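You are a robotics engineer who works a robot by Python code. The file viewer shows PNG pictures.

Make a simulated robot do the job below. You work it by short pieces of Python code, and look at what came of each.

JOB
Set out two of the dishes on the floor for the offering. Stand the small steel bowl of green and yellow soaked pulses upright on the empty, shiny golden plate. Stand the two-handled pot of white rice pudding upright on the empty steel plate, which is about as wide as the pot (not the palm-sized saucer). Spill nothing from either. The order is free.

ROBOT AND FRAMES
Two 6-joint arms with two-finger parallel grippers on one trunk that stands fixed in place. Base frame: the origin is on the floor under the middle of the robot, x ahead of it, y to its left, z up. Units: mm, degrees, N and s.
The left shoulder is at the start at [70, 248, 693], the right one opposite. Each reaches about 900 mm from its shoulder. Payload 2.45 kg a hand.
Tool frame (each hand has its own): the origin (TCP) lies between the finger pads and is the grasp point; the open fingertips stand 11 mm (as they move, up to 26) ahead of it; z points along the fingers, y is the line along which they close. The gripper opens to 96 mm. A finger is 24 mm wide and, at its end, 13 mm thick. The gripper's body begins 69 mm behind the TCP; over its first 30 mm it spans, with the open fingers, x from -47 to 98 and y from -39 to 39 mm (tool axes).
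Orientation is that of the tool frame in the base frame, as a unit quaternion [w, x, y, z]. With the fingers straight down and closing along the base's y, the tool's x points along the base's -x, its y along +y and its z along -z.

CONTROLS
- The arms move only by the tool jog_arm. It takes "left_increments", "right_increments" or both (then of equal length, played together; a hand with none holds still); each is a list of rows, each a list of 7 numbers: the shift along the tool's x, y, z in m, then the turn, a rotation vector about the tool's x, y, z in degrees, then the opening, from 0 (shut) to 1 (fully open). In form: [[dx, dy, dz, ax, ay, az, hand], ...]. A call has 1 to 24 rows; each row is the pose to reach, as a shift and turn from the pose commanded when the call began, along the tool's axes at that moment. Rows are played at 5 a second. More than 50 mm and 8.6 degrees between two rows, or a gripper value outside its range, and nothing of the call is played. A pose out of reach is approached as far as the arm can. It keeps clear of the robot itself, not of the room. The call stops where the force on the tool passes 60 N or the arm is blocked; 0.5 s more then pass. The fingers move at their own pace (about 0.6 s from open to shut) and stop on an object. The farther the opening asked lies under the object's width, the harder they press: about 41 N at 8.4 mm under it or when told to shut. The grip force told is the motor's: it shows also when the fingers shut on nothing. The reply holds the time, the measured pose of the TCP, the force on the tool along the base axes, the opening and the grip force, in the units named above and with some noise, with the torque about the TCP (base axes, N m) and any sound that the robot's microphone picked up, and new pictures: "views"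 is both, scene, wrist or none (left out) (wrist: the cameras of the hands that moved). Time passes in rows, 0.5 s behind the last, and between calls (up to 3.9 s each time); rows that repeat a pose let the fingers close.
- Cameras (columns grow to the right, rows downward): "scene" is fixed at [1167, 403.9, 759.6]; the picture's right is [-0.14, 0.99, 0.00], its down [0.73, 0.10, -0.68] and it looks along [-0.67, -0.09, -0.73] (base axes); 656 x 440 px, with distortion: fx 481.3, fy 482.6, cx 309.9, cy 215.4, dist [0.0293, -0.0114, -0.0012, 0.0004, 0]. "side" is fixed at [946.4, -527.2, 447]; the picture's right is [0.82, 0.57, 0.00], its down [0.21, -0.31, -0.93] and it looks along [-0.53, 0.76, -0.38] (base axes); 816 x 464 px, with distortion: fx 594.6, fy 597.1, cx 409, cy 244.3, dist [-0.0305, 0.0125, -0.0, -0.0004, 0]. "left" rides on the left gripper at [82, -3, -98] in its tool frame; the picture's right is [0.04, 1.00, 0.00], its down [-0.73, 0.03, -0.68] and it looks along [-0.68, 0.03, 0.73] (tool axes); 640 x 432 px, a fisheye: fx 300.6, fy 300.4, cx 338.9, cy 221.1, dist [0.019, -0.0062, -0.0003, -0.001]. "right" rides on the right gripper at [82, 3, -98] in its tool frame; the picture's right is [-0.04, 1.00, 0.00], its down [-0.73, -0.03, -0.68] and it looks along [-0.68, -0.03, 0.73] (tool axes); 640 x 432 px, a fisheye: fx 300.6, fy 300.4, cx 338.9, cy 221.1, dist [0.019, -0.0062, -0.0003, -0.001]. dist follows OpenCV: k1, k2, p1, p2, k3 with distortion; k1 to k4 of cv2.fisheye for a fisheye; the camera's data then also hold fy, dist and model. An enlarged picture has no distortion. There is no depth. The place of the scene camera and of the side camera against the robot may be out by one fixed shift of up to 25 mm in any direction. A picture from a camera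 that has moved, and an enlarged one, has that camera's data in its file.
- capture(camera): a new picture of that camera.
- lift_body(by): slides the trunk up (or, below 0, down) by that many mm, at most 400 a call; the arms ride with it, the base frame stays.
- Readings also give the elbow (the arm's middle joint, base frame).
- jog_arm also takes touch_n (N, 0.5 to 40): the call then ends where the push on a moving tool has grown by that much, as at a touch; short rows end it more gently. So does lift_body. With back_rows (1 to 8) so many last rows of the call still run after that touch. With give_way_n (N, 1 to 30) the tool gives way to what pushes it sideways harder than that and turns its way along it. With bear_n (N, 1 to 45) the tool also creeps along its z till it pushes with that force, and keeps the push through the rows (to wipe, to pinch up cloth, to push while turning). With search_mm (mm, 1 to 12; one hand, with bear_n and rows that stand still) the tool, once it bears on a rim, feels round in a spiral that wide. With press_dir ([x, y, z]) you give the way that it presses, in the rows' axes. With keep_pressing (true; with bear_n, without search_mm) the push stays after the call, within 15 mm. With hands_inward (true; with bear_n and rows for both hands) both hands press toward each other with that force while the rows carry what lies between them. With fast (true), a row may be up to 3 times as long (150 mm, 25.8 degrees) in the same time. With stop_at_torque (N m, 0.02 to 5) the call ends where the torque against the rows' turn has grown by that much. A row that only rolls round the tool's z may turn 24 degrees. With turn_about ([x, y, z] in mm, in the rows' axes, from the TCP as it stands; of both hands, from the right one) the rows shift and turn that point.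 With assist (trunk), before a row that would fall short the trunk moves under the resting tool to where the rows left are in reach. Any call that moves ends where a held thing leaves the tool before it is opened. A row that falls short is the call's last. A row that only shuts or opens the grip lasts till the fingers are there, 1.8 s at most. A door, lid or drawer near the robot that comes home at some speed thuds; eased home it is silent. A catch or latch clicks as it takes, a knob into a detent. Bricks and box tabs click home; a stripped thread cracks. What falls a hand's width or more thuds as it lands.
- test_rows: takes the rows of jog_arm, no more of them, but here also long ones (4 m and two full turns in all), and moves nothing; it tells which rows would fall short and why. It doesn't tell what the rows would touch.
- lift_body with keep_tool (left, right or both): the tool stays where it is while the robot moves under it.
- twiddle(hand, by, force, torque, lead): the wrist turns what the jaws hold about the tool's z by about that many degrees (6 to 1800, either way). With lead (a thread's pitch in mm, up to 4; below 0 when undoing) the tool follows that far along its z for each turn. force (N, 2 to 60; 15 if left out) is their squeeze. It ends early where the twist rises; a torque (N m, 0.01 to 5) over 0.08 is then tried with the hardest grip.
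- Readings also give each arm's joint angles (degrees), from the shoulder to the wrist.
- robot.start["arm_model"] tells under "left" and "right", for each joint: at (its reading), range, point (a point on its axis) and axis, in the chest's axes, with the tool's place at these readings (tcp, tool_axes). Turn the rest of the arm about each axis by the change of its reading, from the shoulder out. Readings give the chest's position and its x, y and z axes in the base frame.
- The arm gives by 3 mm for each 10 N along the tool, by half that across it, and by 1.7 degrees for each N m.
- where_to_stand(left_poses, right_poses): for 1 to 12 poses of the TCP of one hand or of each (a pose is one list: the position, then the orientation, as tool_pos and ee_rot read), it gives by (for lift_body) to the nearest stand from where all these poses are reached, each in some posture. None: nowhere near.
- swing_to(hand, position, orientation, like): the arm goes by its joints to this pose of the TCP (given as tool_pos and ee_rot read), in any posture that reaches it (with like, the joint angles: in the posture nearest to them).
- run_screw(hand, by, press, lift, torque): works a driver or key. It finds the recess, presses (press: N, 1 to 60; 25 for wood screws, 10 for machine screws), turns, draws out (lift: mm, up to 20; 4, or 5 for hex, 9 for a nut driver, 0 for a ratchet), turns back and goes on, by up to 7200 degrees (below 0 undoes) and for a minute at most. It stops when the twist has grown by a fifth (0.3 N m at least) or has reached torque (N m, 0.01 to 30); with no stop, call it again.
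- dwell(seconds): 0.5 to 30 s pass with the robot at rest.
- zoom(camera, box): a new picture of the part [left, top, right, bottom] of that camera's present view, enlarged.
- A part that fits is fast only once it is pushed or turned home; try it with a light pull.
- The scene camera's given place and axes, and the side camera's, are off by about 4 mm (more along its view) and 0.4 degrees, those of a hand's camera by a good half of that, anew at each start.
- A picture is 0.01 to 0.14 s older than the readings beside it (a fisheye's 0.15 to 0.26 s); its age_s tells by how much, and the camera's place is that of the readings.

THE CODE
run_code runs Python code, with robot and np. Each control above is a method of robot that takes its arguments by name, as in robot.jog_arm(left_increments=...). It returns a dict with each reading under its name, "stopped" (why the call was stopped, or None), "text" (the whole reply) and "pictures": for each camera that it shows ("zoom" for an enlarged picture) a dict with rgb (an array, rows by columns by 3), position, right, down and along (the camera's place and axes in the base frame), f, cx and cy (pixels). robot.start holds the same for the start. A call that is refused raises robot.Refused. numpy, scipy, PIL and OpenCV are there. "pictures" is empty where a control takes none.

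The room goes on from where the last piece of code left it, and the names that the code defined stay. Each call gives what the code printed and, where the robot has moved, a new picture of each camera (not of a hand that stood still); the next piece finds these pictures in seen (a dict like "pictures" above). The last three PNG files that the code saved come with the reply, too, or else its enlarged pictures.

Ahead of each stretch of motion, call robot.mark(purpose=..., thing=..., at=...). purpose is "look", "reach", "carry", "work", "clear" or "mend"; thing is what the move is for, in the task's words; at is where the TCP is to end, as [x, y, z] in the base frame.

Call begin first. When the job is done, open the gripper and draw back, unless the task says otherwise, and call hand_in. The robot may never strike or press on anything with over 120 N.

Request:
begin()

```text
The code runs in /workdir/runs/start0.
time: 0.0
left_tool_pos: [290.9, 718.6, 217.8]
left_ee_rot: [-0.001, 0.0, 1.0, -0.001]
left_force: [1.1, 0.6, 0.3]
left_torque: [0.0, 0.0, -0.01]
left_gripper_width: 96.2
left_grasp_force: 0.0
left_joint angles: [110.2, 76.2, 0.0, 75.5, -46.8, -27.2, -32.0]
left_elbow: [163.6, 612.6, 698.9]
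right_tool_pos: [645.0, -7.0, 297.5]
right_ee_rot: [-0.001, -0.001, 1.0, 0.0]
right_force: [-0.1, -1.6, -0.2]
right_torque: [0.04, 0.01, -0.01]
right_gripper_width: 95.9
right_grasp_force: 0.0
right_joint angles: [96.5, -23.5, 0.0, 50.1, 3.7, -45.7, 20.8]
right_elbow: [417.0, -98.1, 701.8]
trunk travel left (down, up): [-177.0, 663.0]
chest position: [2.4, 2.2, 693.6]
chest axes: [[1.0, 0.0, -0.0035], [0.0, 1.0, -0.0029], [0.0035, 0.0029, 1.0]]
at 0 s; pictures: scene, right, left, side
```

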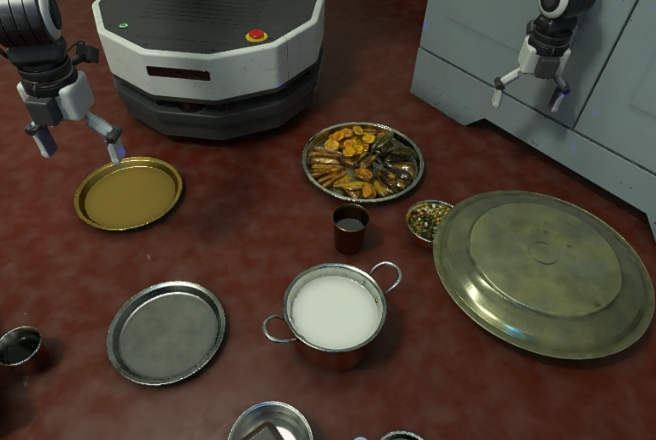

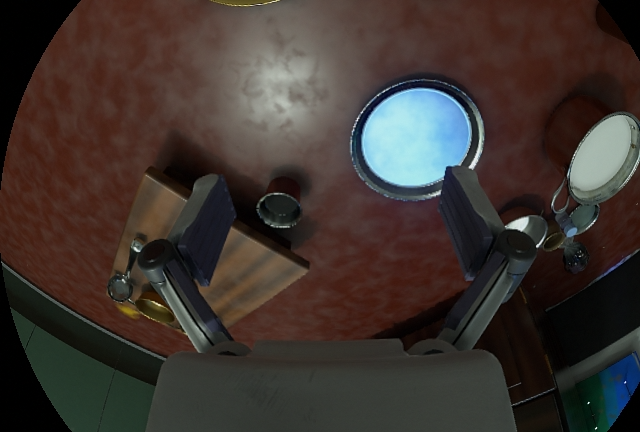

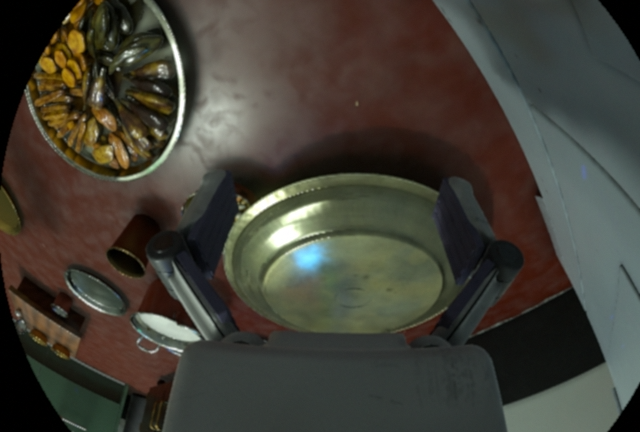

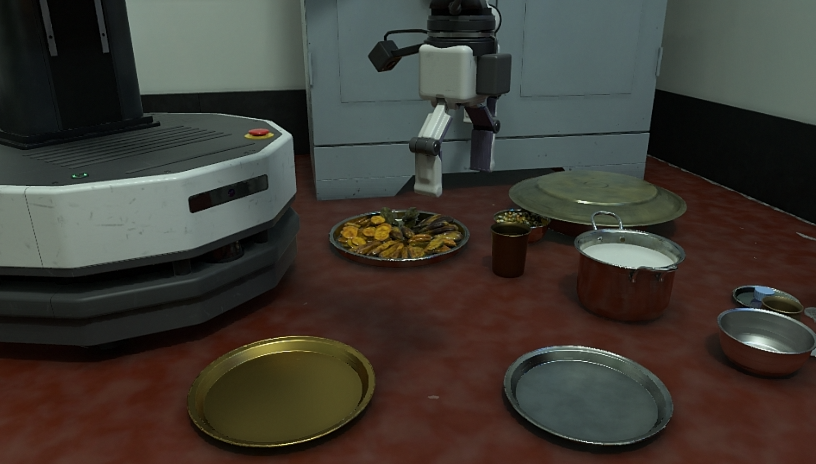

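```python
import json
print(robot.start.keys())
print(robot.start['arm_model'])
for k,v in robot.start['pictures'].items():
    print(k,{a:b for a,b in v.items() if a!='rgb'})
from PIL import Image
def Z(cam,box,name):
    r=robot.zoom(camera=cam,box=box)
    p=r['pictures']['zoom']
    Image.fromarray(p['rgb']).save(name+'.png')
    print(name,p['rgb'].shape,{a:b for a,b in p.items() if a!='rgb'})
    return p
z1=Z('scene',[250,240,420,380],'z1')
z2=Z('side',[560,195,710,335],'z2')
z3=Z('scene',[385,180,485,260],'z3')
```

```text
dict_keys(['stopped', 'text', 'time', 'left_tool_pos', 'left_ee_rot', 'left_force', 'left_torque', 'left_gripper_width', 'left_grasp_force', 'left_joint angles', 'left_elbow', 'right_tool_pos', 'right_ee_rot', 'right_force', 'right_torque', 'right_gripper_width', 'right_grasp_force', 'right_joint angles', 'right_elbow', 'trunk travel left (down, up)', 'chest position', 'chest axes', 'pictures', 'arm_model'])
{'left': {'at': [110.18, 76.23, 0.0, 75.47, -46.8, -27.21, -31.97], 'range': [[-66.0, 170.0], [-23.0, 147.0], [0.0, 0.0], [2.0, 144.0], [-164.0, 164.0], [-115.0, 115.0], [-172.0, 172.0]], 'point': [[67.6, 173.9, 1.0], [67.6, 246.2, 1.2], [92.8, 355.7, 10.9], [162.2, 611.2, 4.4], [205.4, 664.8, -74.0], [288.5, 716.9, -261.5], [288.9, 717.2, -316.5]], 'axis': [[0.0, -1.0, -0.0029], [-0.3483, -0.0028, 0.9374], [0.0, 0.0, 0.0], [-0.9105, 0.239, -0.3376], [-0.3931, -0.2463, 0.8859], [0.5295, -0.8483, -0.0009], [-0.0058, -0.0047, 1.0]], 'slides': [False, False, False, False, False, False, False], 'tcp': [289.7, 717.9, -468.1], 'tool_axes': [[-1.0, 0.0001, -0.0058], [0.0, 1.0, 0.0047], [0.0058, 0.0047, -1.0]]}, 'right': {'at': [96.46, -23.52, 0.0, 50.11, 3.74, -45.74, 20.78], 'range': [[-66.0, 170.0], [-23.0, 147.0], [0.0, 0.0], [2.0, 144.0], [-164.0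, 164.0], [-115.0, 115.0], [-172.0, 172.0]], 'point': [[67.6, -178.0, 0.0], [67.6, -250.3, -0.3], [170.3, -205.3, 11.9], [413.4, -100.3, 9.3], [499.8, -65.2, -37.4], [642.3, -10.6, -184.1], [642.5, -10.3, -239.1]], 'axis': [[0.0, -1.0, -0.0029], [0.1159, 0.0029, -0.9933], [0.0, 0.0, 0.0], [-0.3964, 0.9171, -0.0435], [0.673, 0.258, -0.6932], [0.3548, -0.9349, -0.0035], [0.005, 0.0057, -1.0]], 'slides': [False, False, False, False, False, False, False], 'tcp': [643.3, -9.5, -390.7], 'tool_axes': [[-1.0, 0.0001, -0.005], [0.0, 1.0, 0.0057], [0.005, 0.0057, -1.0]]}}
scene {'position': array([1167. ,  403.9,  759.6]), 'right': array([-0.1379,  0.9904,  0.    ]), 'down': array([ 0.7272,  0.1012, -0.6789]), 'along': array([-0.6724, -0.0936, -0.7342]), 'f': 481.3, 'cx': 309.9, 'cy': 215.4, 'fy': 482.6, 'dist': array([ 0.0293, -0.0114, -0.0012,  0.0004,  0.    ]), 'model': 'radial', 'age_s': 0.097}
right {'position': array([563.5,  -4.2, 396.2]), 'right': array([ 4.180e-02,  9.991e-01, -2.000e-04]), 'down': array([ 0.7355, -0.0306,  0.6769]), 'along': array([ 0.6763, -0.0284, -0.736 ]), 'f': 300.6, 'cx': 338.9, 'cy': 221.1, 'fy': 300.4, 'dist': array([ 0.019 , -0.0062, -0.0003, -0.001 ]), 'model': 'fisheye', 'age_s': 0.242}
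left {'position': array([211.5, 716.7, 317.3]), 'right': array([-0.0407,  0.9992, -0.0012]), 'down': array([0.7347, 0.0307, 0.6776]), 'along': array([ 0.6771,  0.0268, -0.7353]), 'f': 300.6, 'cx': 338.9, 'cy': 221.1, 'fy': 300.4, 'dist': array([ 0.019 , -0.0062, -0.0003, -0.001 ]), 'model': 'fisheye', 'age_s': 0.259}
side {'position': array([ 946.4, -527.2,  447. ]), 'right': array([0.824 , 0.5666, 0.    ]), 'down': array([ 0.2126, -0.3092, -0.9269]), 'along': array([-0.5252,  0.7638, -0.3752]), 'f': 594.6, 'cx': 409.0, 'cy': 244.3, 'fy': 597.1, 'dist': array([-0.0305,  0.0125, -0.    , -0.0004,  0.    ]), 'model': 'radial', 'age_s': 0.065}
z1 (444, 656, 3) {'position': array([1167. ,  403.9,  759.6]), 'right': array([-0.1379,  0.9904,  0.    ]), 'down': array([ 0.7272,  0.1012, -0.6789]), 'along': array([-0.6724, -0.0936, -0.7342]), 'f': 1533.2, 'cx': 248.2, 'cy': -78.3, 'age_s': 0.097}
z2 (459, 816, 3) {'position': array([ 946.4, -527.2,  447. ]), 'right': array([0.824 , 0.5666, 0.    ]), 'down': array([ 0.2126, -0.3092, -0.9269]), 'along': array([-0.5252,  0.7638, -0.3752]), 'f': 1942.2, 'cx': -334.9, 'cy': 161.3, 'age_s': 0.065}
z3 (444, 656, 3) {'position': array([1167. ,  403.9,  759.6]), 'right': array([-0.1379,  0.9904,  0.    ]), 'down': array([ 0.7272,  0.1012, -0.6789]), 'along': array([-0.6724, -0.0936, -0.7342]), 'f': 2682.0, 'cx': -367.0, 'cy': 196.1, 'age_s': 0.097}
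at 0 s; pictures: z1.png, z2.png, z3.png
```

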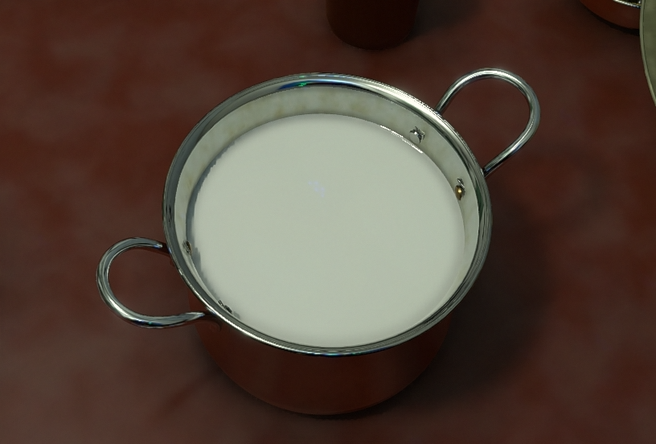

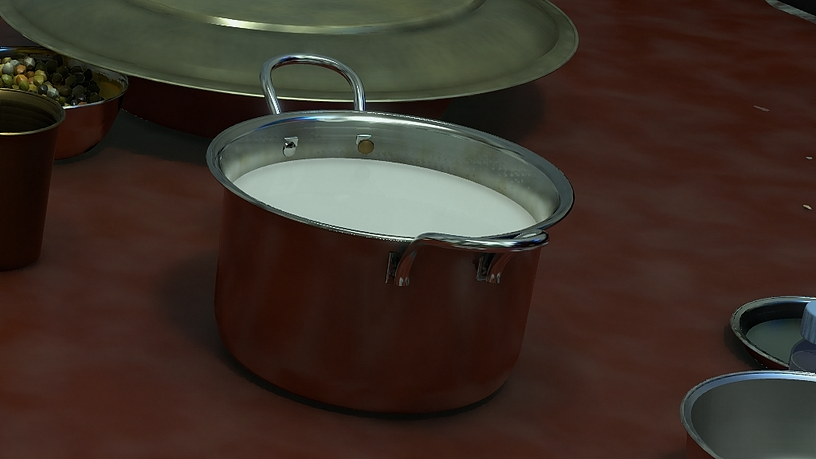

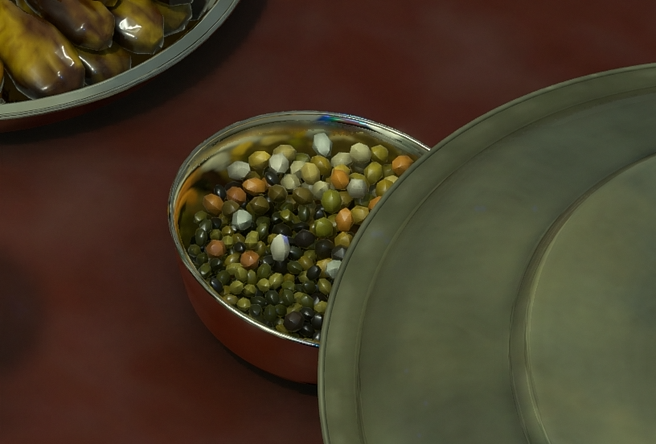

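```python
z4=Z('side',[470,180,590,290],'z4')
z5=Z('left',[140,150,300,270],'z5')
z6=Z('side',[480,155,700,255],'z6')
```

```text
z4 (459, 816, 3) {'position': array([ 946.4, -527.2,  447. ]), 'right': array([0.824 , 0.5666, 0.    ]), 'down': array([ 0.2126, -0.3092, -0.9269]), 'along': array([-0.5252,  0.7638, -0.3752]), 'f': 2484.7, 'cx': -99.2, 'cy': 268.2, 'age_s': 0.065}
z5 (640, 640, 3) {'position': array([211.5, 716.7, 317.3]), 'right': array([-0.0407,  0.9992, -0.0012]), 'down': array([0.7347, 0.0307, 0.6776]), 'along': array([ 0.6771,  0.0268, -0.7353]), 'f': 971.9, 'cx': 766.2, 'cy': 363.9, 'age_s': 0.259}
z6 (459, 816, 3) {'position': array([ 946.4, -527.2,  447. ]), 'right': array([0.824 , 0.5666, 0.    ]), 'down': array([ 0.2126, -0.3092, -0.9269]), 'along': array([-0.5252,  0.7638, -0.3752]), 'f': 2182.9, 'cx': -260.9, 'cy': 374.2, 'age_s': 0.065}
at 0 s; pictures: z4.png, z5.png, z6.png
```

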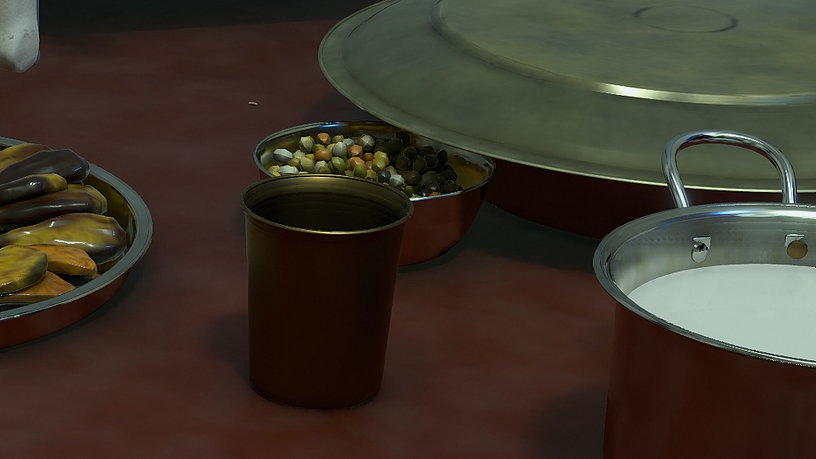

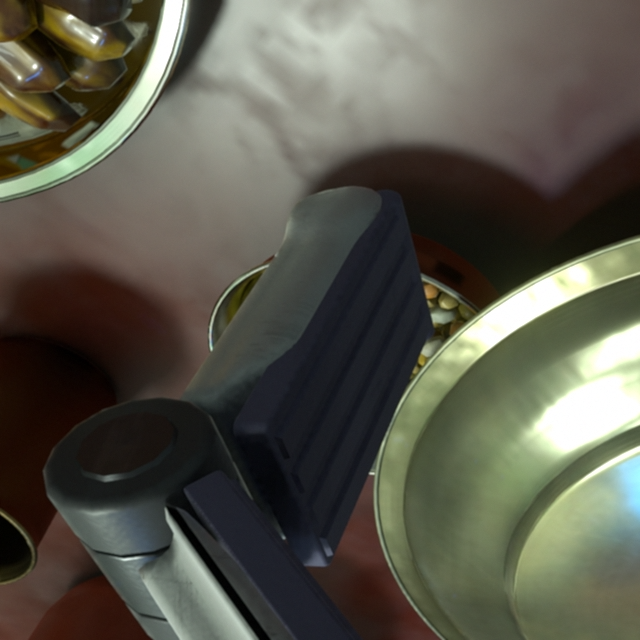

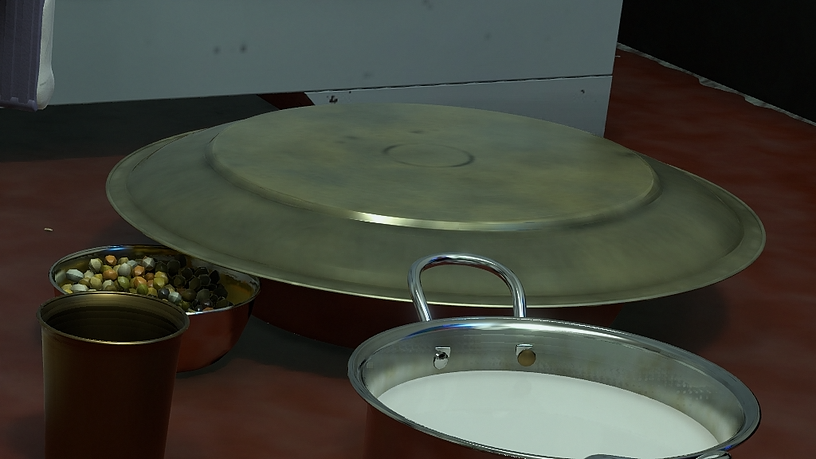

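```python
z7=Z('scene',[60,140,200,245],'z7')
z8=Z('scene',[90,270,245,395],'z8')
z9=Z('side',[175,325,390,460],'z9')
```

```text
z7 (444, 656, 3) {'position': array([1167. ,  403.9,  759.6]), 'right': array([-0.1379,  0.9904,  0.    ]), 'down': array([ 0.7272,  0.1012, -0.6789]), 'along': array([-0.6724, -0.0936, -0.7342]), 'f': 2043.5, 'cx': 1087.8, 'cy': 318.3, 'age_s': 0.097}
z8 (444, 656, 3) {'position': array([1167. ,  403.9,  759.6]), 'right': array([-0.1379,  0.9904,  0.    ]), 'down': array([ 0.7272,  0.1012, -0.6789]), 'along': array([-0.6724, -0.0936, -0.7342]), 'f': 1718.0, 'cx': 833.9, 'cy': -194.0, 'age_s': 0.097}
z9 (459, 816, 3) {'position': array([ 946.4, -527.2,  447. ]), 'right': array([0.824 , 0.5666, 0.    ]), 'down': array([ 0.2126, -0.3092, -0.9269]), 'along': array([-0.5252,  0.7638, -0.3752]), 'f': 2006.4, 'cx': 837.6, 'cy': -271.3, 'age_s': 0.065}
at 0 s; pictures: z7.png, z8.png, z9.png
```

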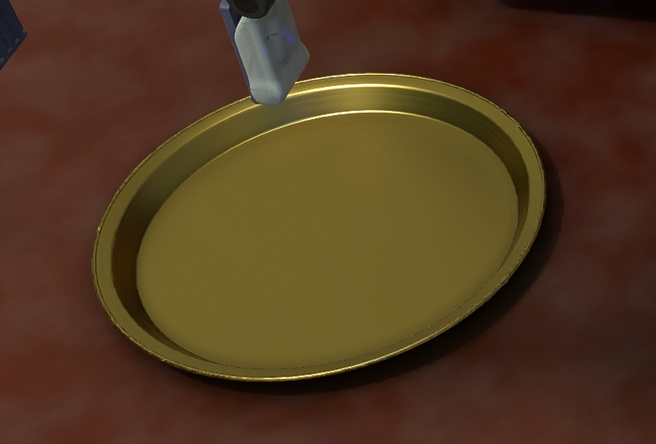

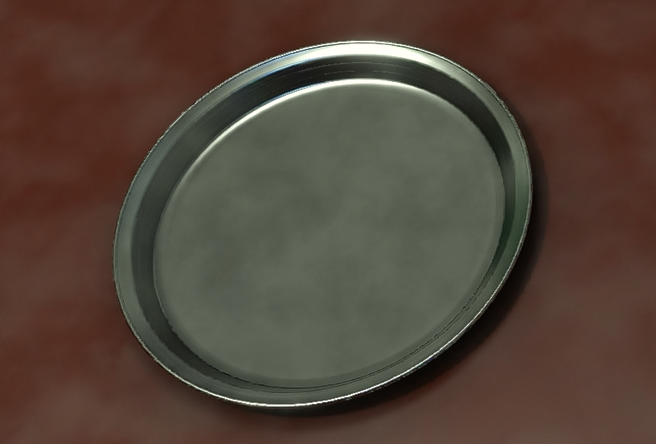

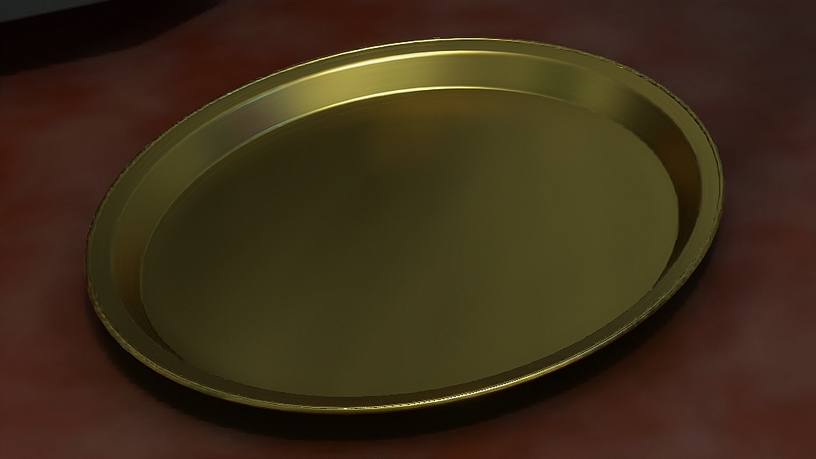

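```python
z10=Z('side',[490,335,690,455],'z10')
z11=Z('right',[335,65,500,215],'z11')
z12=Z('right',[500,80,640,280],'z12')
```

```text
z10 (459, 816, 3) {'position': array([ 946.4, -527.2,  447. ]), 'right': array([0.824 , 0.5666, 0.    ]), 'down': array([ 0.2126, -0.3092, -0.9269]), 'along': array([-0.5252,  0.7638, -0.3752]), 'f': 2249.3, 'cx': -282.4, 'cy': -342.4, 'age_s': 0.065}
z11 (640, 640, 3) {'position': array([563.5,  -4.2, 396.2]), 'right': array([ 4.180e-02,  9.991e-01, -2.000e-04]), 'down': array([ 0.7355, -0.0306,  0.6769]), 'along': array([ 0.6763, -0.0284, -0.736 ]), 'f': 955.0, 'cx': 13.5, 'cy': 633.0, 'age_s': 0.242}
z12 (640, 640, 3) {'position': array([563.5,  -4.2, 396.2]), 'right': array([ 4.180e-02,  9.991e-01, -2.000e-04]), 'down': array([ 0.7355, -0.0306,  0.6769]), 'along': array([ 0.6763, -0.0284, -0.736 ]), 'f': 552.7, 'cx': -328.6, 'cy': 462.6, 'age_s': 0.242}
at 0 s; pictures: z10.png, z11.png, z12.png
```

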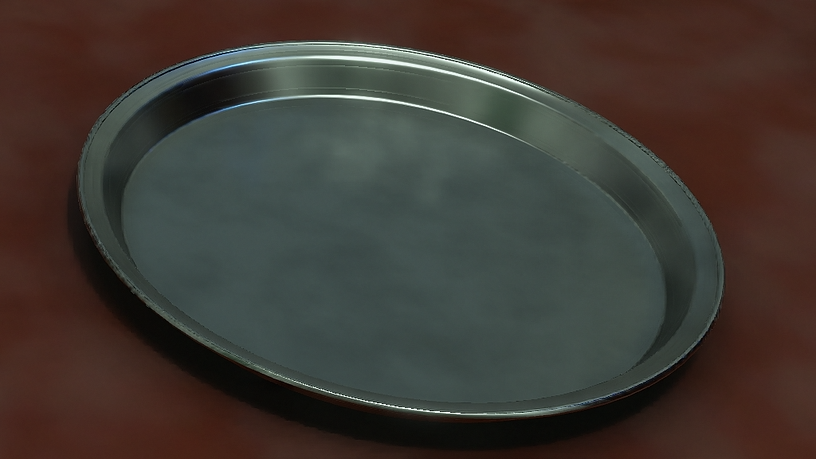

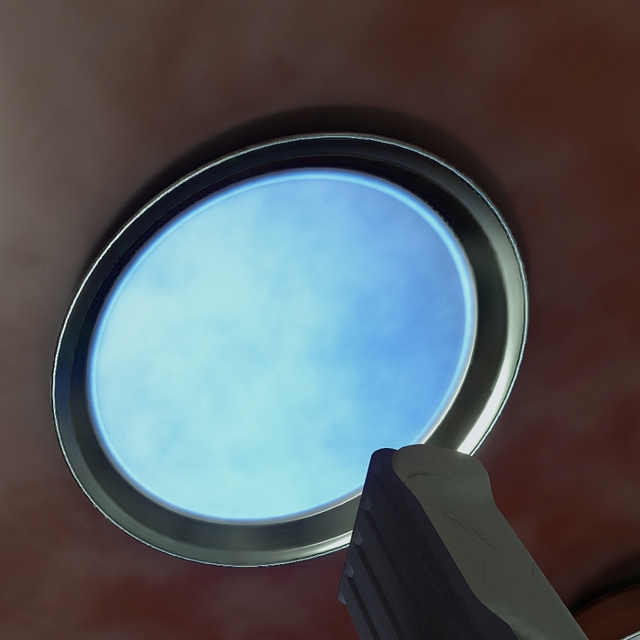

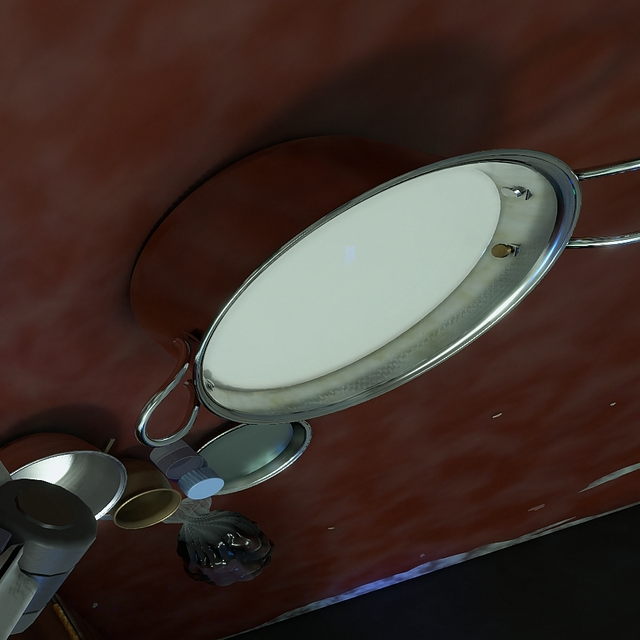

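```python
import cv2
from scipy.optimize import least_squares
from scipy.spatial.transform import Rotation as Rot
from scipy import ndimage as ndi
def camR(p): return np.array([p['right'],p['down'],p['along']],float)
def proj(p,X,off=np.zeros(3)):
    X=np.atleast_2d(X).astype(float)
    c=(X-(p['position']+off))@camR(p).T
    x=c[:,0]/c[:,2]; y=c[:,1]/c[:,2]
    m=p.get('model')
    if m=='radial':
        k1,k2,p1,p2,k3=p['dist']; r2=x*x+y*y; s=1+k1*r2+k2*r2**2+k3*r2**3
        x,y=x*s+2*p1*x*y+p2*(r2+2*x*x), y*s+p1*(r2+2*y*y)+2*p2*x*y
    elif m=='fisheye':
        rr=np.hypot(c[:,0],c[:,1]); th=np.arctan2(rr,c[:,2]); k=p['dist']
        td=th*(1+k[0]*th**2+k[1]*th**4+k[2]*th**6+k[3]*th**8)
        x=c[:,0]/np.maximum(rr,1e-9)*td; y=c[:,1]/np.maximum(rr,1e-9)*td
    return np.stack([p['f']*x+p['cx'],p.get('fy',p['f'])*y+p['cy']],1)
def ray(p,uv):
    uv=np.atleast_2d(uv).astype(float)
    K=np.array([[p['f'],0,p['cx']],[0,p.get('fy',p['f']),p['cy']],[0,0,1]])
    m=p.get('model')
    if m=='radial': xy=cv2.undistortPoints(uv[:,None],K,np.array(p['dist']))[:,0]
    elif m=='fisheye': xy=cv2.fisheye.undistortPoints(uv[:,None],K,np.array(p['dist']))[:,0]
    else: xy=(uv-[p['cx'],p['cy']])/p['f']
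    d=np.c_[xy,np.ones(len(xy))]@camR(p)
    return d/np.linalg.norm(d,axis=1)[:,None]
def atz(p,uv,z,off=np.zeros(3)):
    d=ray(p,uv); o=p['position']+off
    return o+d*((z-o[2])/d[:,2])[:,None]
def tri(obs):
    A=np.zeros((3,3)); b=np.zeros(3); L=[]
    for p,uv,off in obs:
        d=ray(p,uv)[0]; o=p['position']+off; M=np.eye(3)-np.outer(d,d); A+=M; b+=M@o; L.append((M,o))
    X=np.linalg.solve(A,b)
    return X,[round(float(np.linalg.norm(M@(X-o))),1) for M,o in L]
def outline(p,seed,thr=1.35):
    im=cv2.GaussianBlur(p['rgb'].astype(np.float32),(0,0),0.8)
    m=((im[...,0]+2)/(im[...,1]+2)<thr)&(im[...,1]>22)
    m=ndi.binary_fill_holes(ndi.binary_closing(m,iterations=2))
    m=ndi.binary_opening(m,iterations=2)
    lab,n=ndi.label(m); m=lab==lab[seed[1],seed[0]]
    c=max(cv2.findContours(m.astype(np.uint8),cv2.RETR_EXTERNAL,cv2.CHAIN_APPROX_NONE)[0],key=len)[:,0].astype(float)
    return c
def ell_in(c,tol=1.5,it=600):
    rng=np.random.default_rng(0); best=None
    for i in range(it):
        s=c[rng.choice(len(c),7,replace=False)].astype(np.float32)
        (cx,cy),(a,b),t=cv2.fitEllipse(s)
        if min(a,b)<20 or not np.isfinite(a+b): continue
        t=np.radians(t); d=c-[cx,cy]; u=d@[np.cos(t),np.sin(t)]; v=d@[-np.sin(t),np.cos(t)]
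        f=(u/(a/2))**2+(v/(b/2))**2-1; g=2*np.hypot(u/(a/2)**2,v/(b/2)**2)
        ok=np.abs(f/g)<tol
        if best is None or ok.sum()>best.sum(): best=ok
    return c[best]
E={}
tiles=[]
for nm,p,seed,thr in [('sp_sc',z8,(330,230),1.35),('sp_si',z10,(400,240),1.35),('sp_r',z11,(280,350),1.2),('pot_sc',z1,(330,230),1.35),('pot_si',z2,(380,190),1.35),('pot_r',z12,(350,280),1.35),('gp_sc',z7,(330,230),1.45),('gp_si',z9,(400,240),1.45)]:
    c=ell_in(outline(p,seed,thr)); E[nm]=(p,c[::4])
    im=p['rgb'].copy()
    for u in c[::4]: cv2.circle(im,tuple(int(a) for a in u),1,(0,255,0),-1)
    tiles.append(cv2.resize(im,(500,380)))
Image.fromarray(np.vstack([np.hstack(tiles[:3]),np.hstack(tiles[3:6]),np.hstack(tiles[6:]+[tiles[0]*0])])).save('t.png')
```

```text
code5:54: RuntimeWarning: divide by zero encountered in divide
  ok=np.abs(f/g)<tol
at 0 s; pictures: t.png
```

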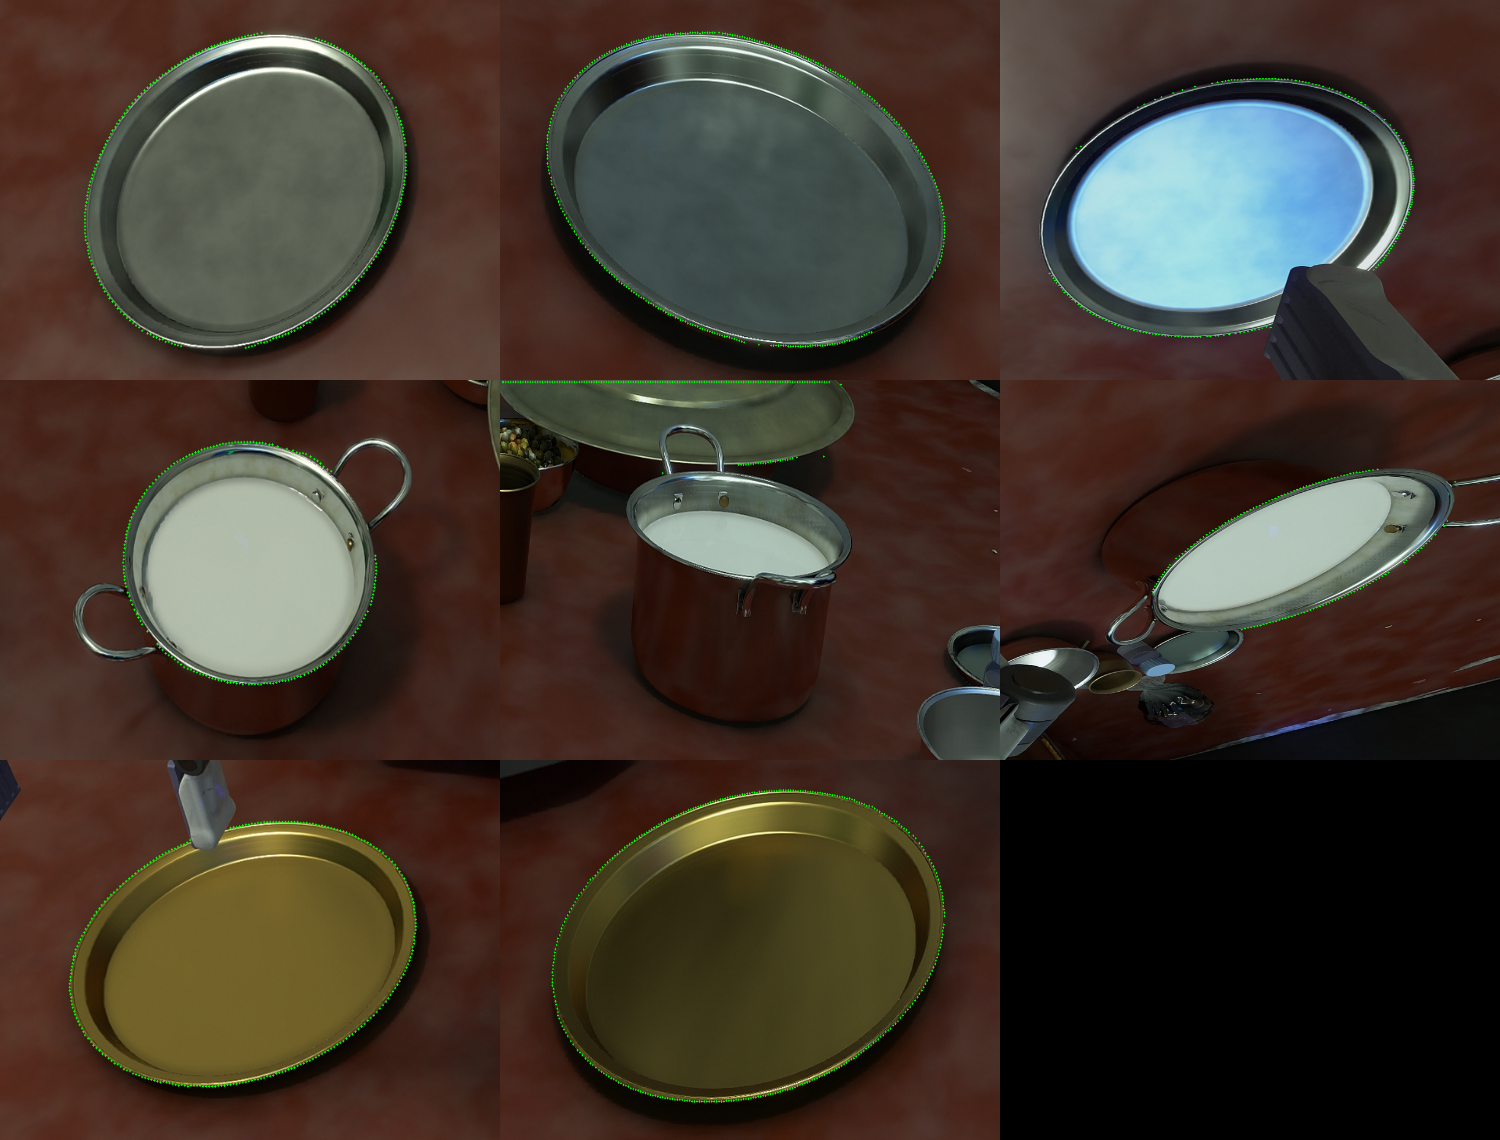

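```python
z13=Z('scene',[420,180,656,370],'z13')
z14=Z('left',[205,155,500,345],'z14')
z15=Z('scene',[295,112,435,262],'z15')
```

```text
z13 (444, 656, 3) {'position': array([1167. ,  403.9,  759.6]), 'right': array([-0.1379,  0.9904,  0.    ]), 'down': array([ 0.7272,  0.1012, -0.6789]), 'along': array([-0.6724, -0.0936, -0.7342]), 'f': 1130.7, 'cx': -155.3, 'cy': 82.6, 'age_s': 0.097}
z14 (640, 640, 3) {'position': array([211.5, 716.7, 317.3]), 'right': array([-0.0407,  0.9992, -0.0012]), 'down': array([0.7347, 0.0307, 0.6776]), 'along': array([ 0.6771,  0.0268, -0.7353]), 'f': 563.7, 'cx': 285.0, 'cy': 252.7, 'age_s': 0.259}
z15 (444, 656, 3) {'position': array([1167. ,  403.9,  759.6]), 'right': array([-0.1379,  0.9904,  0.    ]), 'down': array([ 0.7272,  0.1012, -0.6789]), 'along': array([-0.6724, -0.0936, -0.7342]), 'f': 1429.9, 'cx': 164.6, 'cy': 305.6, 'age_s': 0.097}
at 0 s; pictures: z13.png, z14.png, z15.png
```

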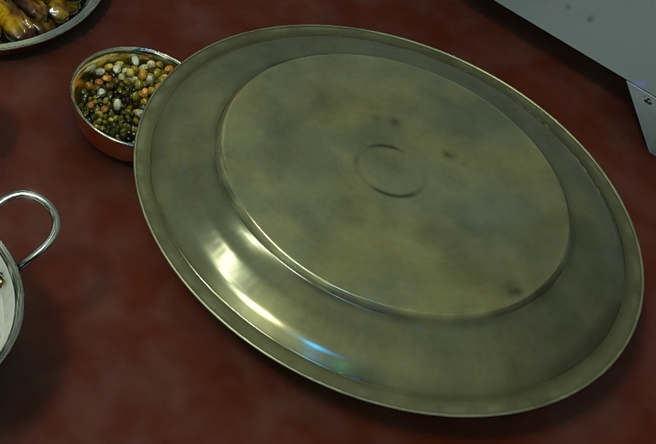

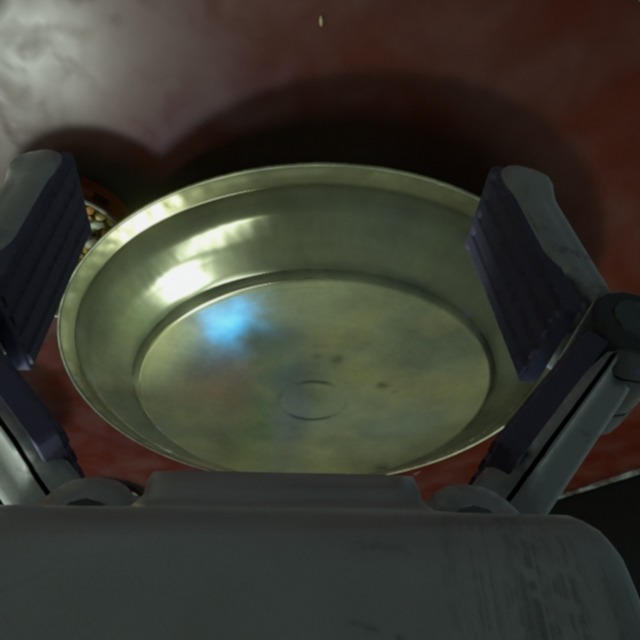

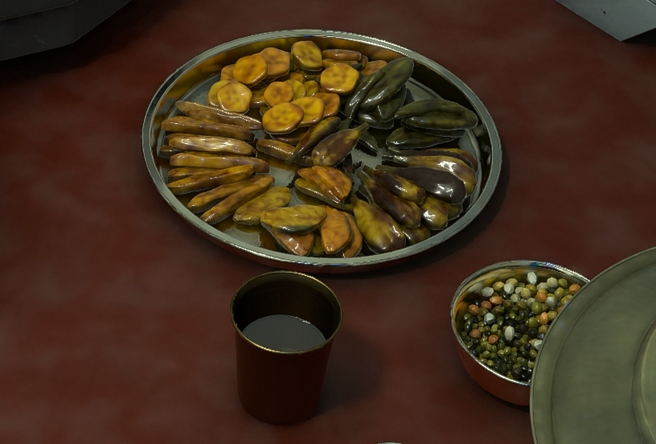

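```python
z16=Z('scene',[0,60,150,180],'z16')
z17=Z('side',[350,0,550,210],'z17')
z18=Z('scene',[470,20,600,125],'z18')
```

```text
z16 (444, 656, 3) {'position': array([1167. ,  403.9,  759.6]), 'right': array([-0.1379,  0.9904,  0.    ]), 'down': array([ 0.7272,  0.1012, -0.6789]), 'along': array([-0.6724, -0.0936, -0.7342]), 'f': 1791.1, 'cx': 1194.8, 'cy': 572.8, 'age_s': 0.097}
z17 (459, 816, 3) {'position': array([ 946.4, -527.2,  447. ]), 'right': array([0.824 , 0.5666, 0.    ]), 'down': array([ 0.2126, -0.3092, -0.9269]), 'along': array([-0.5252,  0.7638, -0.3752]), 'f': 1295.3, 'cx': 317.8, 'cy': 533.2, 'age_s': 0.065}
z18 (444, 656, 3) {'position': array([1167. ,  403.9,  759.6]), 'right': array([-0.1379,  0.9904,  0.    ]), 'down': array([ 0.7272,  0.1012, -0.6789]), 'along': array([-0.6724, -0.0936, -0.7342]), 'f': 2050.2, 'cx': -621.4, 'cy': 822.6, 'age_s': 0.097}
at 0 s; pictures: z16.png, z17.png, z18.png
```

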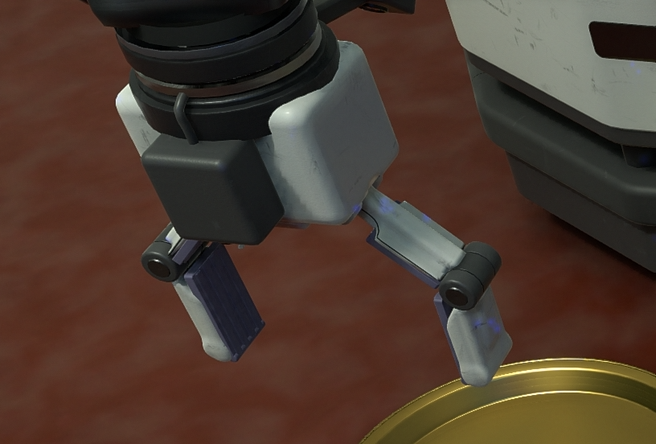

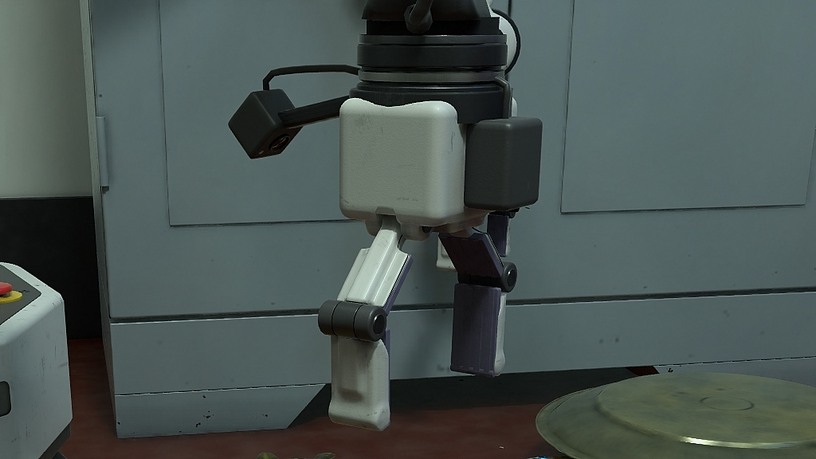

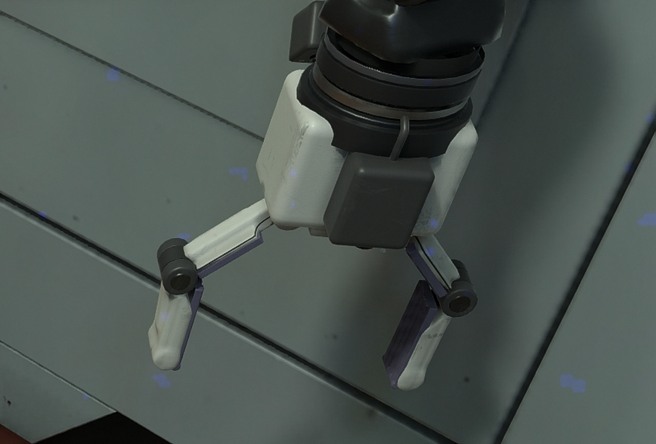

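```python
import warnings; warnings.filterwarnings('ignore')
cam_of={id(z):c for c,zs in dict(scene=[z1,z3,z7,z8,z13,z15,z16,z18],side=[z2,z4,z6,z9,z10,z17],left=[z5,z14],right=[z11,z12]).items() for z in zs}
A=lambda *a: np.array(a,float)
cov_sc=ell_in(outline(z13,(390,200),1.3))[::10]
circ={
 'sp':([745,140,18,100],[E['sp_sc'],E['sp_si'],E['sp_r']]),
 'gp':([460,-60,18,110],[E['gp_sc'],E['gp_si']]),
 'pot':([740,390,110,85],[E['pot_sc'],E['pot_r'],(z2,A((207,158),(215,139),(250,119),(300,111),(400,114),(450,122),(500,137),(550,163),(574,197),(565,217),(380,240),(330,232),(280,216),(240,197),(215,176)))]),
 'bowl':([490,560,45,50],[(z3,A((168,210),(175,178),(200,144),(250,118),(300,111),(350,115),(400,130),(425,146),(175,245),(200,282),(250,322),(300,343))),(z4,A((254,156),(265,139),(300,125),(340,121),(380,122),(494,166),(485,183),(450,196),(415,201),(262,172))),(z5,A((209,335),(215,305),(240,277),(425,275),(450,290),(475,310)))]),
 'cover':([620,760,80,180],[(z13,cov_sc),(z14,A((58,325),(70,275),(120,222),(200,181),(320,163),(420,175),(470,193),(75,385),(130,440),(200,468),(450,457),(500,432))),(z6,A((107,187),(130,155),(200,128),(130,225),(200,261),(300,287),(400,301),(560,307),(650,298),(730,277),(765,237),(740,199),(680,169)))]),
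 'cup':([540,400,90,35],[(z15,A((231,308),(245,283),(285,271),(325,284),(342,315),(325,345),(290,353),(250,340))),(z4,A((241,199),(270,179),(325,174),(385,185),(413,208),(385,229),(335,234),(270,223)))]),
}
pts={
 'grain':(None,[(z14,(321,21)),(z4,(252,103))]),
 'cc':(None,[(z13,(390,170)),(z14,(312,400)),(z6,(428,155))]),
 'd1':(None,[(z13,(449,154)),(z14,(382,385))]),
 'd2':(None,[(z13,(395,122)),(z14,(337,358))]),
 'riv':(None,[(z1,(459,191)),(z2,(365,147)),(z12,(501,251))]),
 'f1':(A(656,-55,286.5),[(z16,(236,361))]),'f2':(A(634,-55,286.5),[(z16,(265,324))]),
 'f3':(A(634,41,286.5),[(z17,(451,370))]),'f4':(A(656,41,286.5),[(z17,(496,376))]),
 'f5':(A(279.9,766.7,206.8),[(z18,(383,359))]),'f6':(A(301.9,766.7,206.8),[(z18,(392,387))]),'f7':(A(301.9,670.5,206.8),[(z18,(178,369))]),
}
cams=['scene','side','left','right']
def adj(p,d):
    q=dict(p); R=Rot.from_rotvec(np.radians(d[3:])).as_matrix()
    q['position']=p['position']+d[:3]
    for k in ('right','down','along'): q[k]=R@p[k]
    return q
def circ_res(q,uv,c):
    X=atz(q,uv,c[2]); d=X[:,:2]-c[:2]; a=np.arctan2(d[:,1],d[:,0])
    P=np.c_[c[0]+c[3]*np.cos(a),c[1]+c[3]*np.sin(a),np.full(len(a),c[2])]
    T=np.c_[-np.sin(a),np.cos(a),0*a]; r=ray(q,uv); n=np.cross(T,r); n/=np.linalg.norm(n,axis=1)[:,None]
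    return ((P-q['position'])*n).sum(1)
free=[k for k in pts if pts[k][0] is None]
def unpack(x):
    sh=x[:3]; D={c:x[3+6*i:9+6*i].copy() for i,c in enumerate(cams)}
    for c in cams[:2]: D[c][:3]+=sh
    o=27; C={k:x[o+4*i:o+4*i+4] for i,k in enumerate(circ)}; o+=4*len(circ)
    P={k:x[o+3*i:o+3*i+3] for i,k in enumerate(free)}
    return sh,D,C,P
def res(x,ps=3,v=False):
    sh,D,C,P=unpack(x); r=[sh/15]
    for i,c in enumerate(cams):
        d=x[3+6*i:9+6*i]; r+= [d[:3]/(ps if i<2 else 1.7), d[3:]/(0.3 if i<2 else 0.2)]
    for k,(c0,obs) in circ.items():
        for p,uv in obs:
            e=circ_res(adj(p,D[cam_of[id(p)]]),uv,C[k]); r.append(e/0.5*np.sqrt(min(1,8/len(e))))
            if v: print(k,cam_of[id(p)],np.round([e.mean(),e.std()],2))
    for k,(X,obs) in pts.items():
        s=0.8 if X is None else 1.5
        X=P[k] if X is None else X
        for p,uv in obs:
            q=adj(p,D[cam_of[id(p)]]); e=(proj(q,X)[0]-uv)/q['f']*((X-q['position'])@q['along']); r.append(e/s)
            if v: print(k,cam_of[id(p)],np.round(e,1))
    r.append([(P['grain'][2]-1)/1])
    return np.concatenate(r)
x0=np.r_[np.zeros(27),np.concatenate([circ[k][0] for k in circ]),np.concatenate([tri([(p,uv,np.zeros(3)) for p,uv in pts[k][1]])[0] for k in free])]
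np.set_printoptions(precision=1,suppress=True)
for ps in (15,3):
    s=least_squares(res,x0,args=(ps,)); sh,D,C,P=unpack(s.x)
    print(ps,s.cost,sh);print({k:np.round(v,2).tolist() for k,v in D.items()});print(C);print(P)
res(s.x,3,True);
```

```text
15 1952.5125204551823 [-13.9   6.2   2.7]
{'scene': [-19.81, -8.47, 8.42, 0.55, -0.33, -0.53], 'side': [-21.75, 26.89, -0.33, -0.02, 0.35, -0.49], 'left': [1.22, -2.64, 0.57, -0.3, 0.19, -0.19], 'right': [3.11, 4.99, -3.25, -0.22, 0.04, 0.21]}
{'sp': array([767.1, 105.7,  24. ,  98.2]), 'gp': array([456.6, -84.7,  23.4, 112.2]), 'pot': array([730.2, 386.8, 102.1,  82.4]), 'bowl': array([474.9, 569.6,  46.2,  58.5]), 'cover': array([567.1, 745.7,  61.8, 186.8]), 'cup': array([535.3, 399.3, 103. ,  36.8])}
{'grain': array([328.5, 737. ,   1.8]), 'cc': array([566.4, 745.4,  88.7]), 'd1': array([543.6, 793.1,  89.8]), 'd2': array([515. , 758.5,  89.1]), 'riv': array([704.5, 453.7,  86.7])}
3 1977.8288516914502 [-17.5  10.3   5. ]
{'scene': [-17.03, -1.78, 8.57, 0.31, -0.23, -0.25], 'side': [-18.7, 22.81, 1.52, -0.05, 0.36, -0.41], 'left': [-0.09, -1.89, 0.35, -0.27, 0.21, -0.16], 'right': [2.68, 4.64, -2.67, -0.24, 0.04, 0.23]}
{'sp': array([768. , 105.9,  22.1,  98.9]), 'gp': array([456.3, -87.2,  22.5, 112.9]), 'pot': array([730.5, 388.6, 100.9,  82.8]), 'bowl': array([474. , 570.4,  45.3,  58.6]), 'cover': array([566.4, 746.8,  61. , 187.1]), 'cup': array([534.9, 400.3, 102.2,  37. ])}
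{'grain': array([327. , 737.8,   1.3]), 'cc': array([565.8, 746.6,  88. ]), 'd1': array([542.9, 794.3,  89. ]), 'd2': array([514.3, 759.7,  88.3]), 'riv': array([704.6, 455.6,  85.5])}
sp scene [0.4 0.3]
sp side [-0.5  0.4]
sp right [0.  0.3]
gp scene [0.2 0.6]
gp side [-0.2  0.6]
pot scene [0.1 0.7]
pot right [0.2 0.2]
pot side [-0.2  0.9]
bowl scene [0.3 0.6]
bowl side [-0.2  0.8]
bowl left [-0.   0.3]
cover scene [0.5 0.6]
cover left [0.  0.6]
cover side [-0.4  1. ]
cup scene [-1.6  2.3]
cup side [4.1 9.4]
grain left [0.5 0.7]
grain side [-0.9  0.4]
cc scene [-0.  1.]
cc left [0.1 0.4]
cc side [-1.  -0.4]
d1 scene [-0.4  0.1]
d1 left [0.4 0.2]
d2 scene [-0.2  0. ]
d2 left [0.2 0.1]
riv scene [-0.4  1.2]
riv side [-0.5 -0.6]
riv right [ 0.2 -0.2]
f1 scene [-0.9  3.9]
f2 scene [-2.1  4.9]
f3 side [-1.4 -0. ]
f4 side [-3.6  0.2]
f5 scene [ 1.9 -1. ]
f6 scene [ 2.1 -1.3]
f7 scene [ 2.7 -0.9]
at 0 s; pictures: none, as the robot has not moved
```

```python
cupobs=circ.pop('cup')
x0=np.r_[np.zeros(27),np.concatenate([circ[k][0] for k in circ]),np.concatenate([tri([(p,uv,np.zeros(3)) for p,uv in pts[k][1]])[0] for k in free])]
for ps in (15,3):
    s=least_squares(res,x0,args=(ps,)); sh,D,C,P=unpack(s.x)
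    print(ps,s.cost,sh);print({k:np.round(v,2).tolist() for k,v in D.items()});print(C);print(P)
res(s.x,3,True);
Q=lambda p: adj(p,D[cam_of[id(p)]])
O=np.zeros(3)
print(tri([(Q(z15),(286,312),O),(Q(z4),(327,204),O)]))
for p,uv in cupobs[1]: print(atz(Q(p),uv,90))
```

```text
15 50.27748666404284 [-7.   4.4  4.7]
{'scene': [-8.79, 4.07, 6.13, 0.12, 0.15, -0.02], 'side': [-12.11, 9.04, 7.91, -0.12, 0.28, -0.26], 'left': [-3.13, -0.74, 0.3, -0.21, 0.17, -0.15], 'right': [1.65, 3.11, -1.77, -0.2, 0.1, 0.04]}
{'sp': array([769.6, 105.4,  17.6, 100.3]), 'gp': array([452.3, -92.8,  17.5, 115.1]), 'pot': array([732.2, 390.7,  99. ,  83.7]), 'bowl': array([472.5, 571.2,  43.5,  58.8]), 'cover': array([566. , 748.6,  59.6, 188.5])}
{'grain': array([323.8, 738.7,   0.4]), 'cc': array([565.4, 748.7,  86.7]), 'd1': array([543.2, 796.6,  87.1]), 'd2': array([514.3, 761.8,  86.4]), 'riv': array([705.8, 457.6,  83.8])}
3 51.19121400145391 [-9.9  6.7  7.1]
{'scene': [-8.65, 5.15, 6.5, 0.09, 0.14, 0.03], 'side': [-11.46, 8.58, 7.97, -0.12, 0.28, -0.23], 'left': [-3.44, -0.59, 0.29, -0.21, 0.18, -0.13], 'right': [1.62, 3.06, -1.67, -0.21, 0.1, 0.06]}
{'sp': array([769.8, 105.5,  17.3, 100.4]), 'gp': array([452.4, -93.2,  17.3, 115.2]), 'pot': array([732.2, 391. ,  98.8,  83.8]), 'bowl': array([472.3, 571.3,  43.3,  58.8]), 'cover': array([565.8, 748.9,  59.5, 188.6])}
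{'grain': array([323.5, 738.8,   0.3]), 'cc': array([565.2, 749. ,  86.6]), 'd1': array([542.9, 796.9,  87. ]), 'd2': array([514.1, 762.1,  86.3]), 'riv': array([705.8, 458. ,  83.7])}
sp scene [-0.   0.3]
sp side [0.1 0.2]
sp right [0.  0.3]
gp scene [0.  0.5]
gp side [0.  0.2]
pot scene [-0.1  0.4]
pot right [0.2 0.2]
pot side [0.2 0.6]
bowl scene [0.  0.3]
bowl side [0.2 0.4]
bowl left [-0.1  0.3]
cover scene [0.1 0.3]
cover left [-0.   0.6]
cover side [-0.   0.6]
grain left [-0.2 -0.1]
grain side [ 0.2 -0.5]
cc scene [-0.3 -0. ]
cc left [0.4 0.5]
cc side [-0.3  0.4]
d1 scene [-0.4  0.1]
d1 left [0.4 0.2]
d2 scene [-0.3  0. ]
d2 left [0.4 0.1]
riv scene [-0.3  0.4]
riv side [ 0.1 -0.3]
riv right [ 0.1 -0.3]
f1 scene [1.5 1. ]
f2 scene [0.4 2.2]
f3 side [0.7 1.2]
f4 side [-2.   1.3]
f5 scene [ 0.1 -1. ]
f6 scene [ 0.2 -1.4]
f7 scene [ 1.  -0.9]
(array([525. , 401.4,  83.6]), [0.0, 0.0])
[[532.4 366.1  90. ]
 [509.  372.8  90. ]
 [494.3 397.8  90. ]
 [502.5 424.7  90. ]
 [528.6 437.2  90. ]
 [555.7 428.   90. ]
 [565.5 406.8  90. ]
 [558.2 380.9  90. ]]
[[499.3 371.1  90. ]
 [498.4 400.1  90. ]
 [515.4 418.9  90. ]
 [542.6 420.3  90. ]
 [563.9 400.9  90. ]
 [564.2 371.9  90. ]
 [549.7 355.6  90. ]
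 [522.2 352.3  90. ]]
at 0 s; pictures: none, as the robot has not moved
```

```python
z19=Z('side',[565,232,635,290],'z19'); cam_of[id(z19)]='side'
z20=Z('side',[488,200,558,248],'z20'); cam_of[id(z20)]='side'
z21=Z('scene',[398,194,462,252],'z21'); cam_of[id(z21)]='scene'
def fitc(c0,obs,fixz=None,fixxy=None):
    def mk(c):
        c=c.copy()
        if fixz is not None: c[2]=fixz
        if fixxy is not None: c[:2]=fixxy
        return c
    s=least_squares(lambda c: np.concatenate([circ_res(p,np.array(uv,float),mk(c)) for p,uv in obs]),np.array(c0,float))
    return mk(s.x),round(float(np.sqrt(np.mean(s.fun**2))),2)
liq=[(Q(z1),[(225,152),(260,126),(320,113),(380,124),(420,150),(450,188),(464,230)]),(Q(z2),[(235,181),(270,164),(330,157),(400,163),(470,181),(520,205)]),(Q(z12),[(480,170),(500,200),(485,255),(430,320),(350,368),(270,390),(220,383)])]
print('liq',fitc([732,391,75,74],liq)); print('liq',fitc([732,391,75,74],liq,fixxy=C['pot'][:2]))
print('inner rim',fitc([732,391,98,76],[(Q(z1),[(175,215),(190,155),(240,104),(320,84),(400,104),(460,158),(479,220),(455,290),(400,333),(330,347),(250,326),(195,275)])],fixz=98.8))
print('sp floor',fitc([770,105,2,80],[(Q(z8),[(153,255),(195,160),(270,103),(355,81),(450,106),(504,200),(185,350)]),(Q(z10),[(122,205),(160,140),(250,103),(330,97),(450,115),(570,164),(650,235),(666,295)]),(Q(z11),[(87,380),(130,260),(220,188),(315,169),(430,208),(478,310),(250,525),(130,485)])]))
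print('gp floor',fitc([452,-93,2,95],[(Q(z7),[(136,270),(175,190),(280,128),(375,111),(470,133),(518,205)]),(Q(z9),[(141,275),(190,185),(300,117),(440,87),(590,110),(679,220)])]))
print('cup',fitc([525,401,84,37],[(Q(p),uv) for p,uv in cupobs[1]]))
print('fritter',fitc([320,440,20,135],[(Q(z15),[(142,135),(170,75),(240,38),(310,28),(400,46),(470,92),(502,160),(470,222),(400,260),(330,268),(240,250),(170,200)]),(Q(z4),[(90,163),(140,195),(153,230),(130,268),(60,305),(5,321)]),(Q(z5),[(190,5),(170,80),(110,150),(50,186),(3,201)])]))
for nm,obs in dict(H1tip=[(z1,(522,86)),(z2,(308,58))],H2tip=[(z1,(108,297)),(z2,(495,245)),(z12,(152,441))]).items():
    print(nm,tri([(Q(p),uv,O) for p,uv in obs]))
print('white pulse',tri([(Q(z3),(322,144),O),(Q(z4),(283,156),O)]))
```

```text
z19 (459, 816, 3) {'position': array([ 946.4, -527.2,  447. ]), 'right': array([0.8, 0.6, 0. ]), 'down': array([ 0.2, -0.3, -0.9]), 'along': array([-0.5,  0.8, -0.4]), 'f': 4706.4, 'cx': -1109.7, 'cy': 97.0, 'age_s': 0.065}
z20 (459, 816, 3) {'position': array([ 946.4, -527.2,  447. ]), 'right': array([0.8, 0.6, 0. ]), 'down': array([ 0.2, -0.3, -0.9]), 'along': array([-0.5,  0.8, -0.4]), 'f': 5690.2, 'cx': -685.0, 'cy': 423.4, 'age_s': 0.065}
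z21 (444, 656, 3) {'position': array([1167. ,  403.9,  759.6]), 'right': array([-0.1,  1. ,  0. ]), 'down': array([ 0.7,  0.1, -0.7]), 'along': array([-0.7, -0.1, -0.7]), 'f': 3695.1, 'cx': -592.1, 'cy': 163.7, 'age_s': 0.097}
liq (array([732. , 392.1,  78.2,  70.5]), 0.91)
liq (array([732.2, 391. ,  78.5,  70.6]), 1.02)
inner rim (array([734. , 391. ,  98.8,  76.8]), 0.33)
sp floor (array([770.7, 105.8,   3.2,  84.9]), 0.62)
gp floor (array([452.1, -93.1,   3.2,  97.8]), 0.28)
cup (array([524.4, 401.9,  83.8,  36.1]), 0.28)
fritter (array([273.1, 412.5,  20. , 143.3]), 0.99)
H1tip (array([661.7, 485.4, 117.9]), [2.6, 2.6])
H2tip (array([806.3, 295.3, 117.3]), [2.7, 5.3, 5.1])
white pulse (array([423.5, 571.1,  35.8]), [0.2, 0.2])
at 0 s; pictures: z19.png, z20.png, z21.png
```

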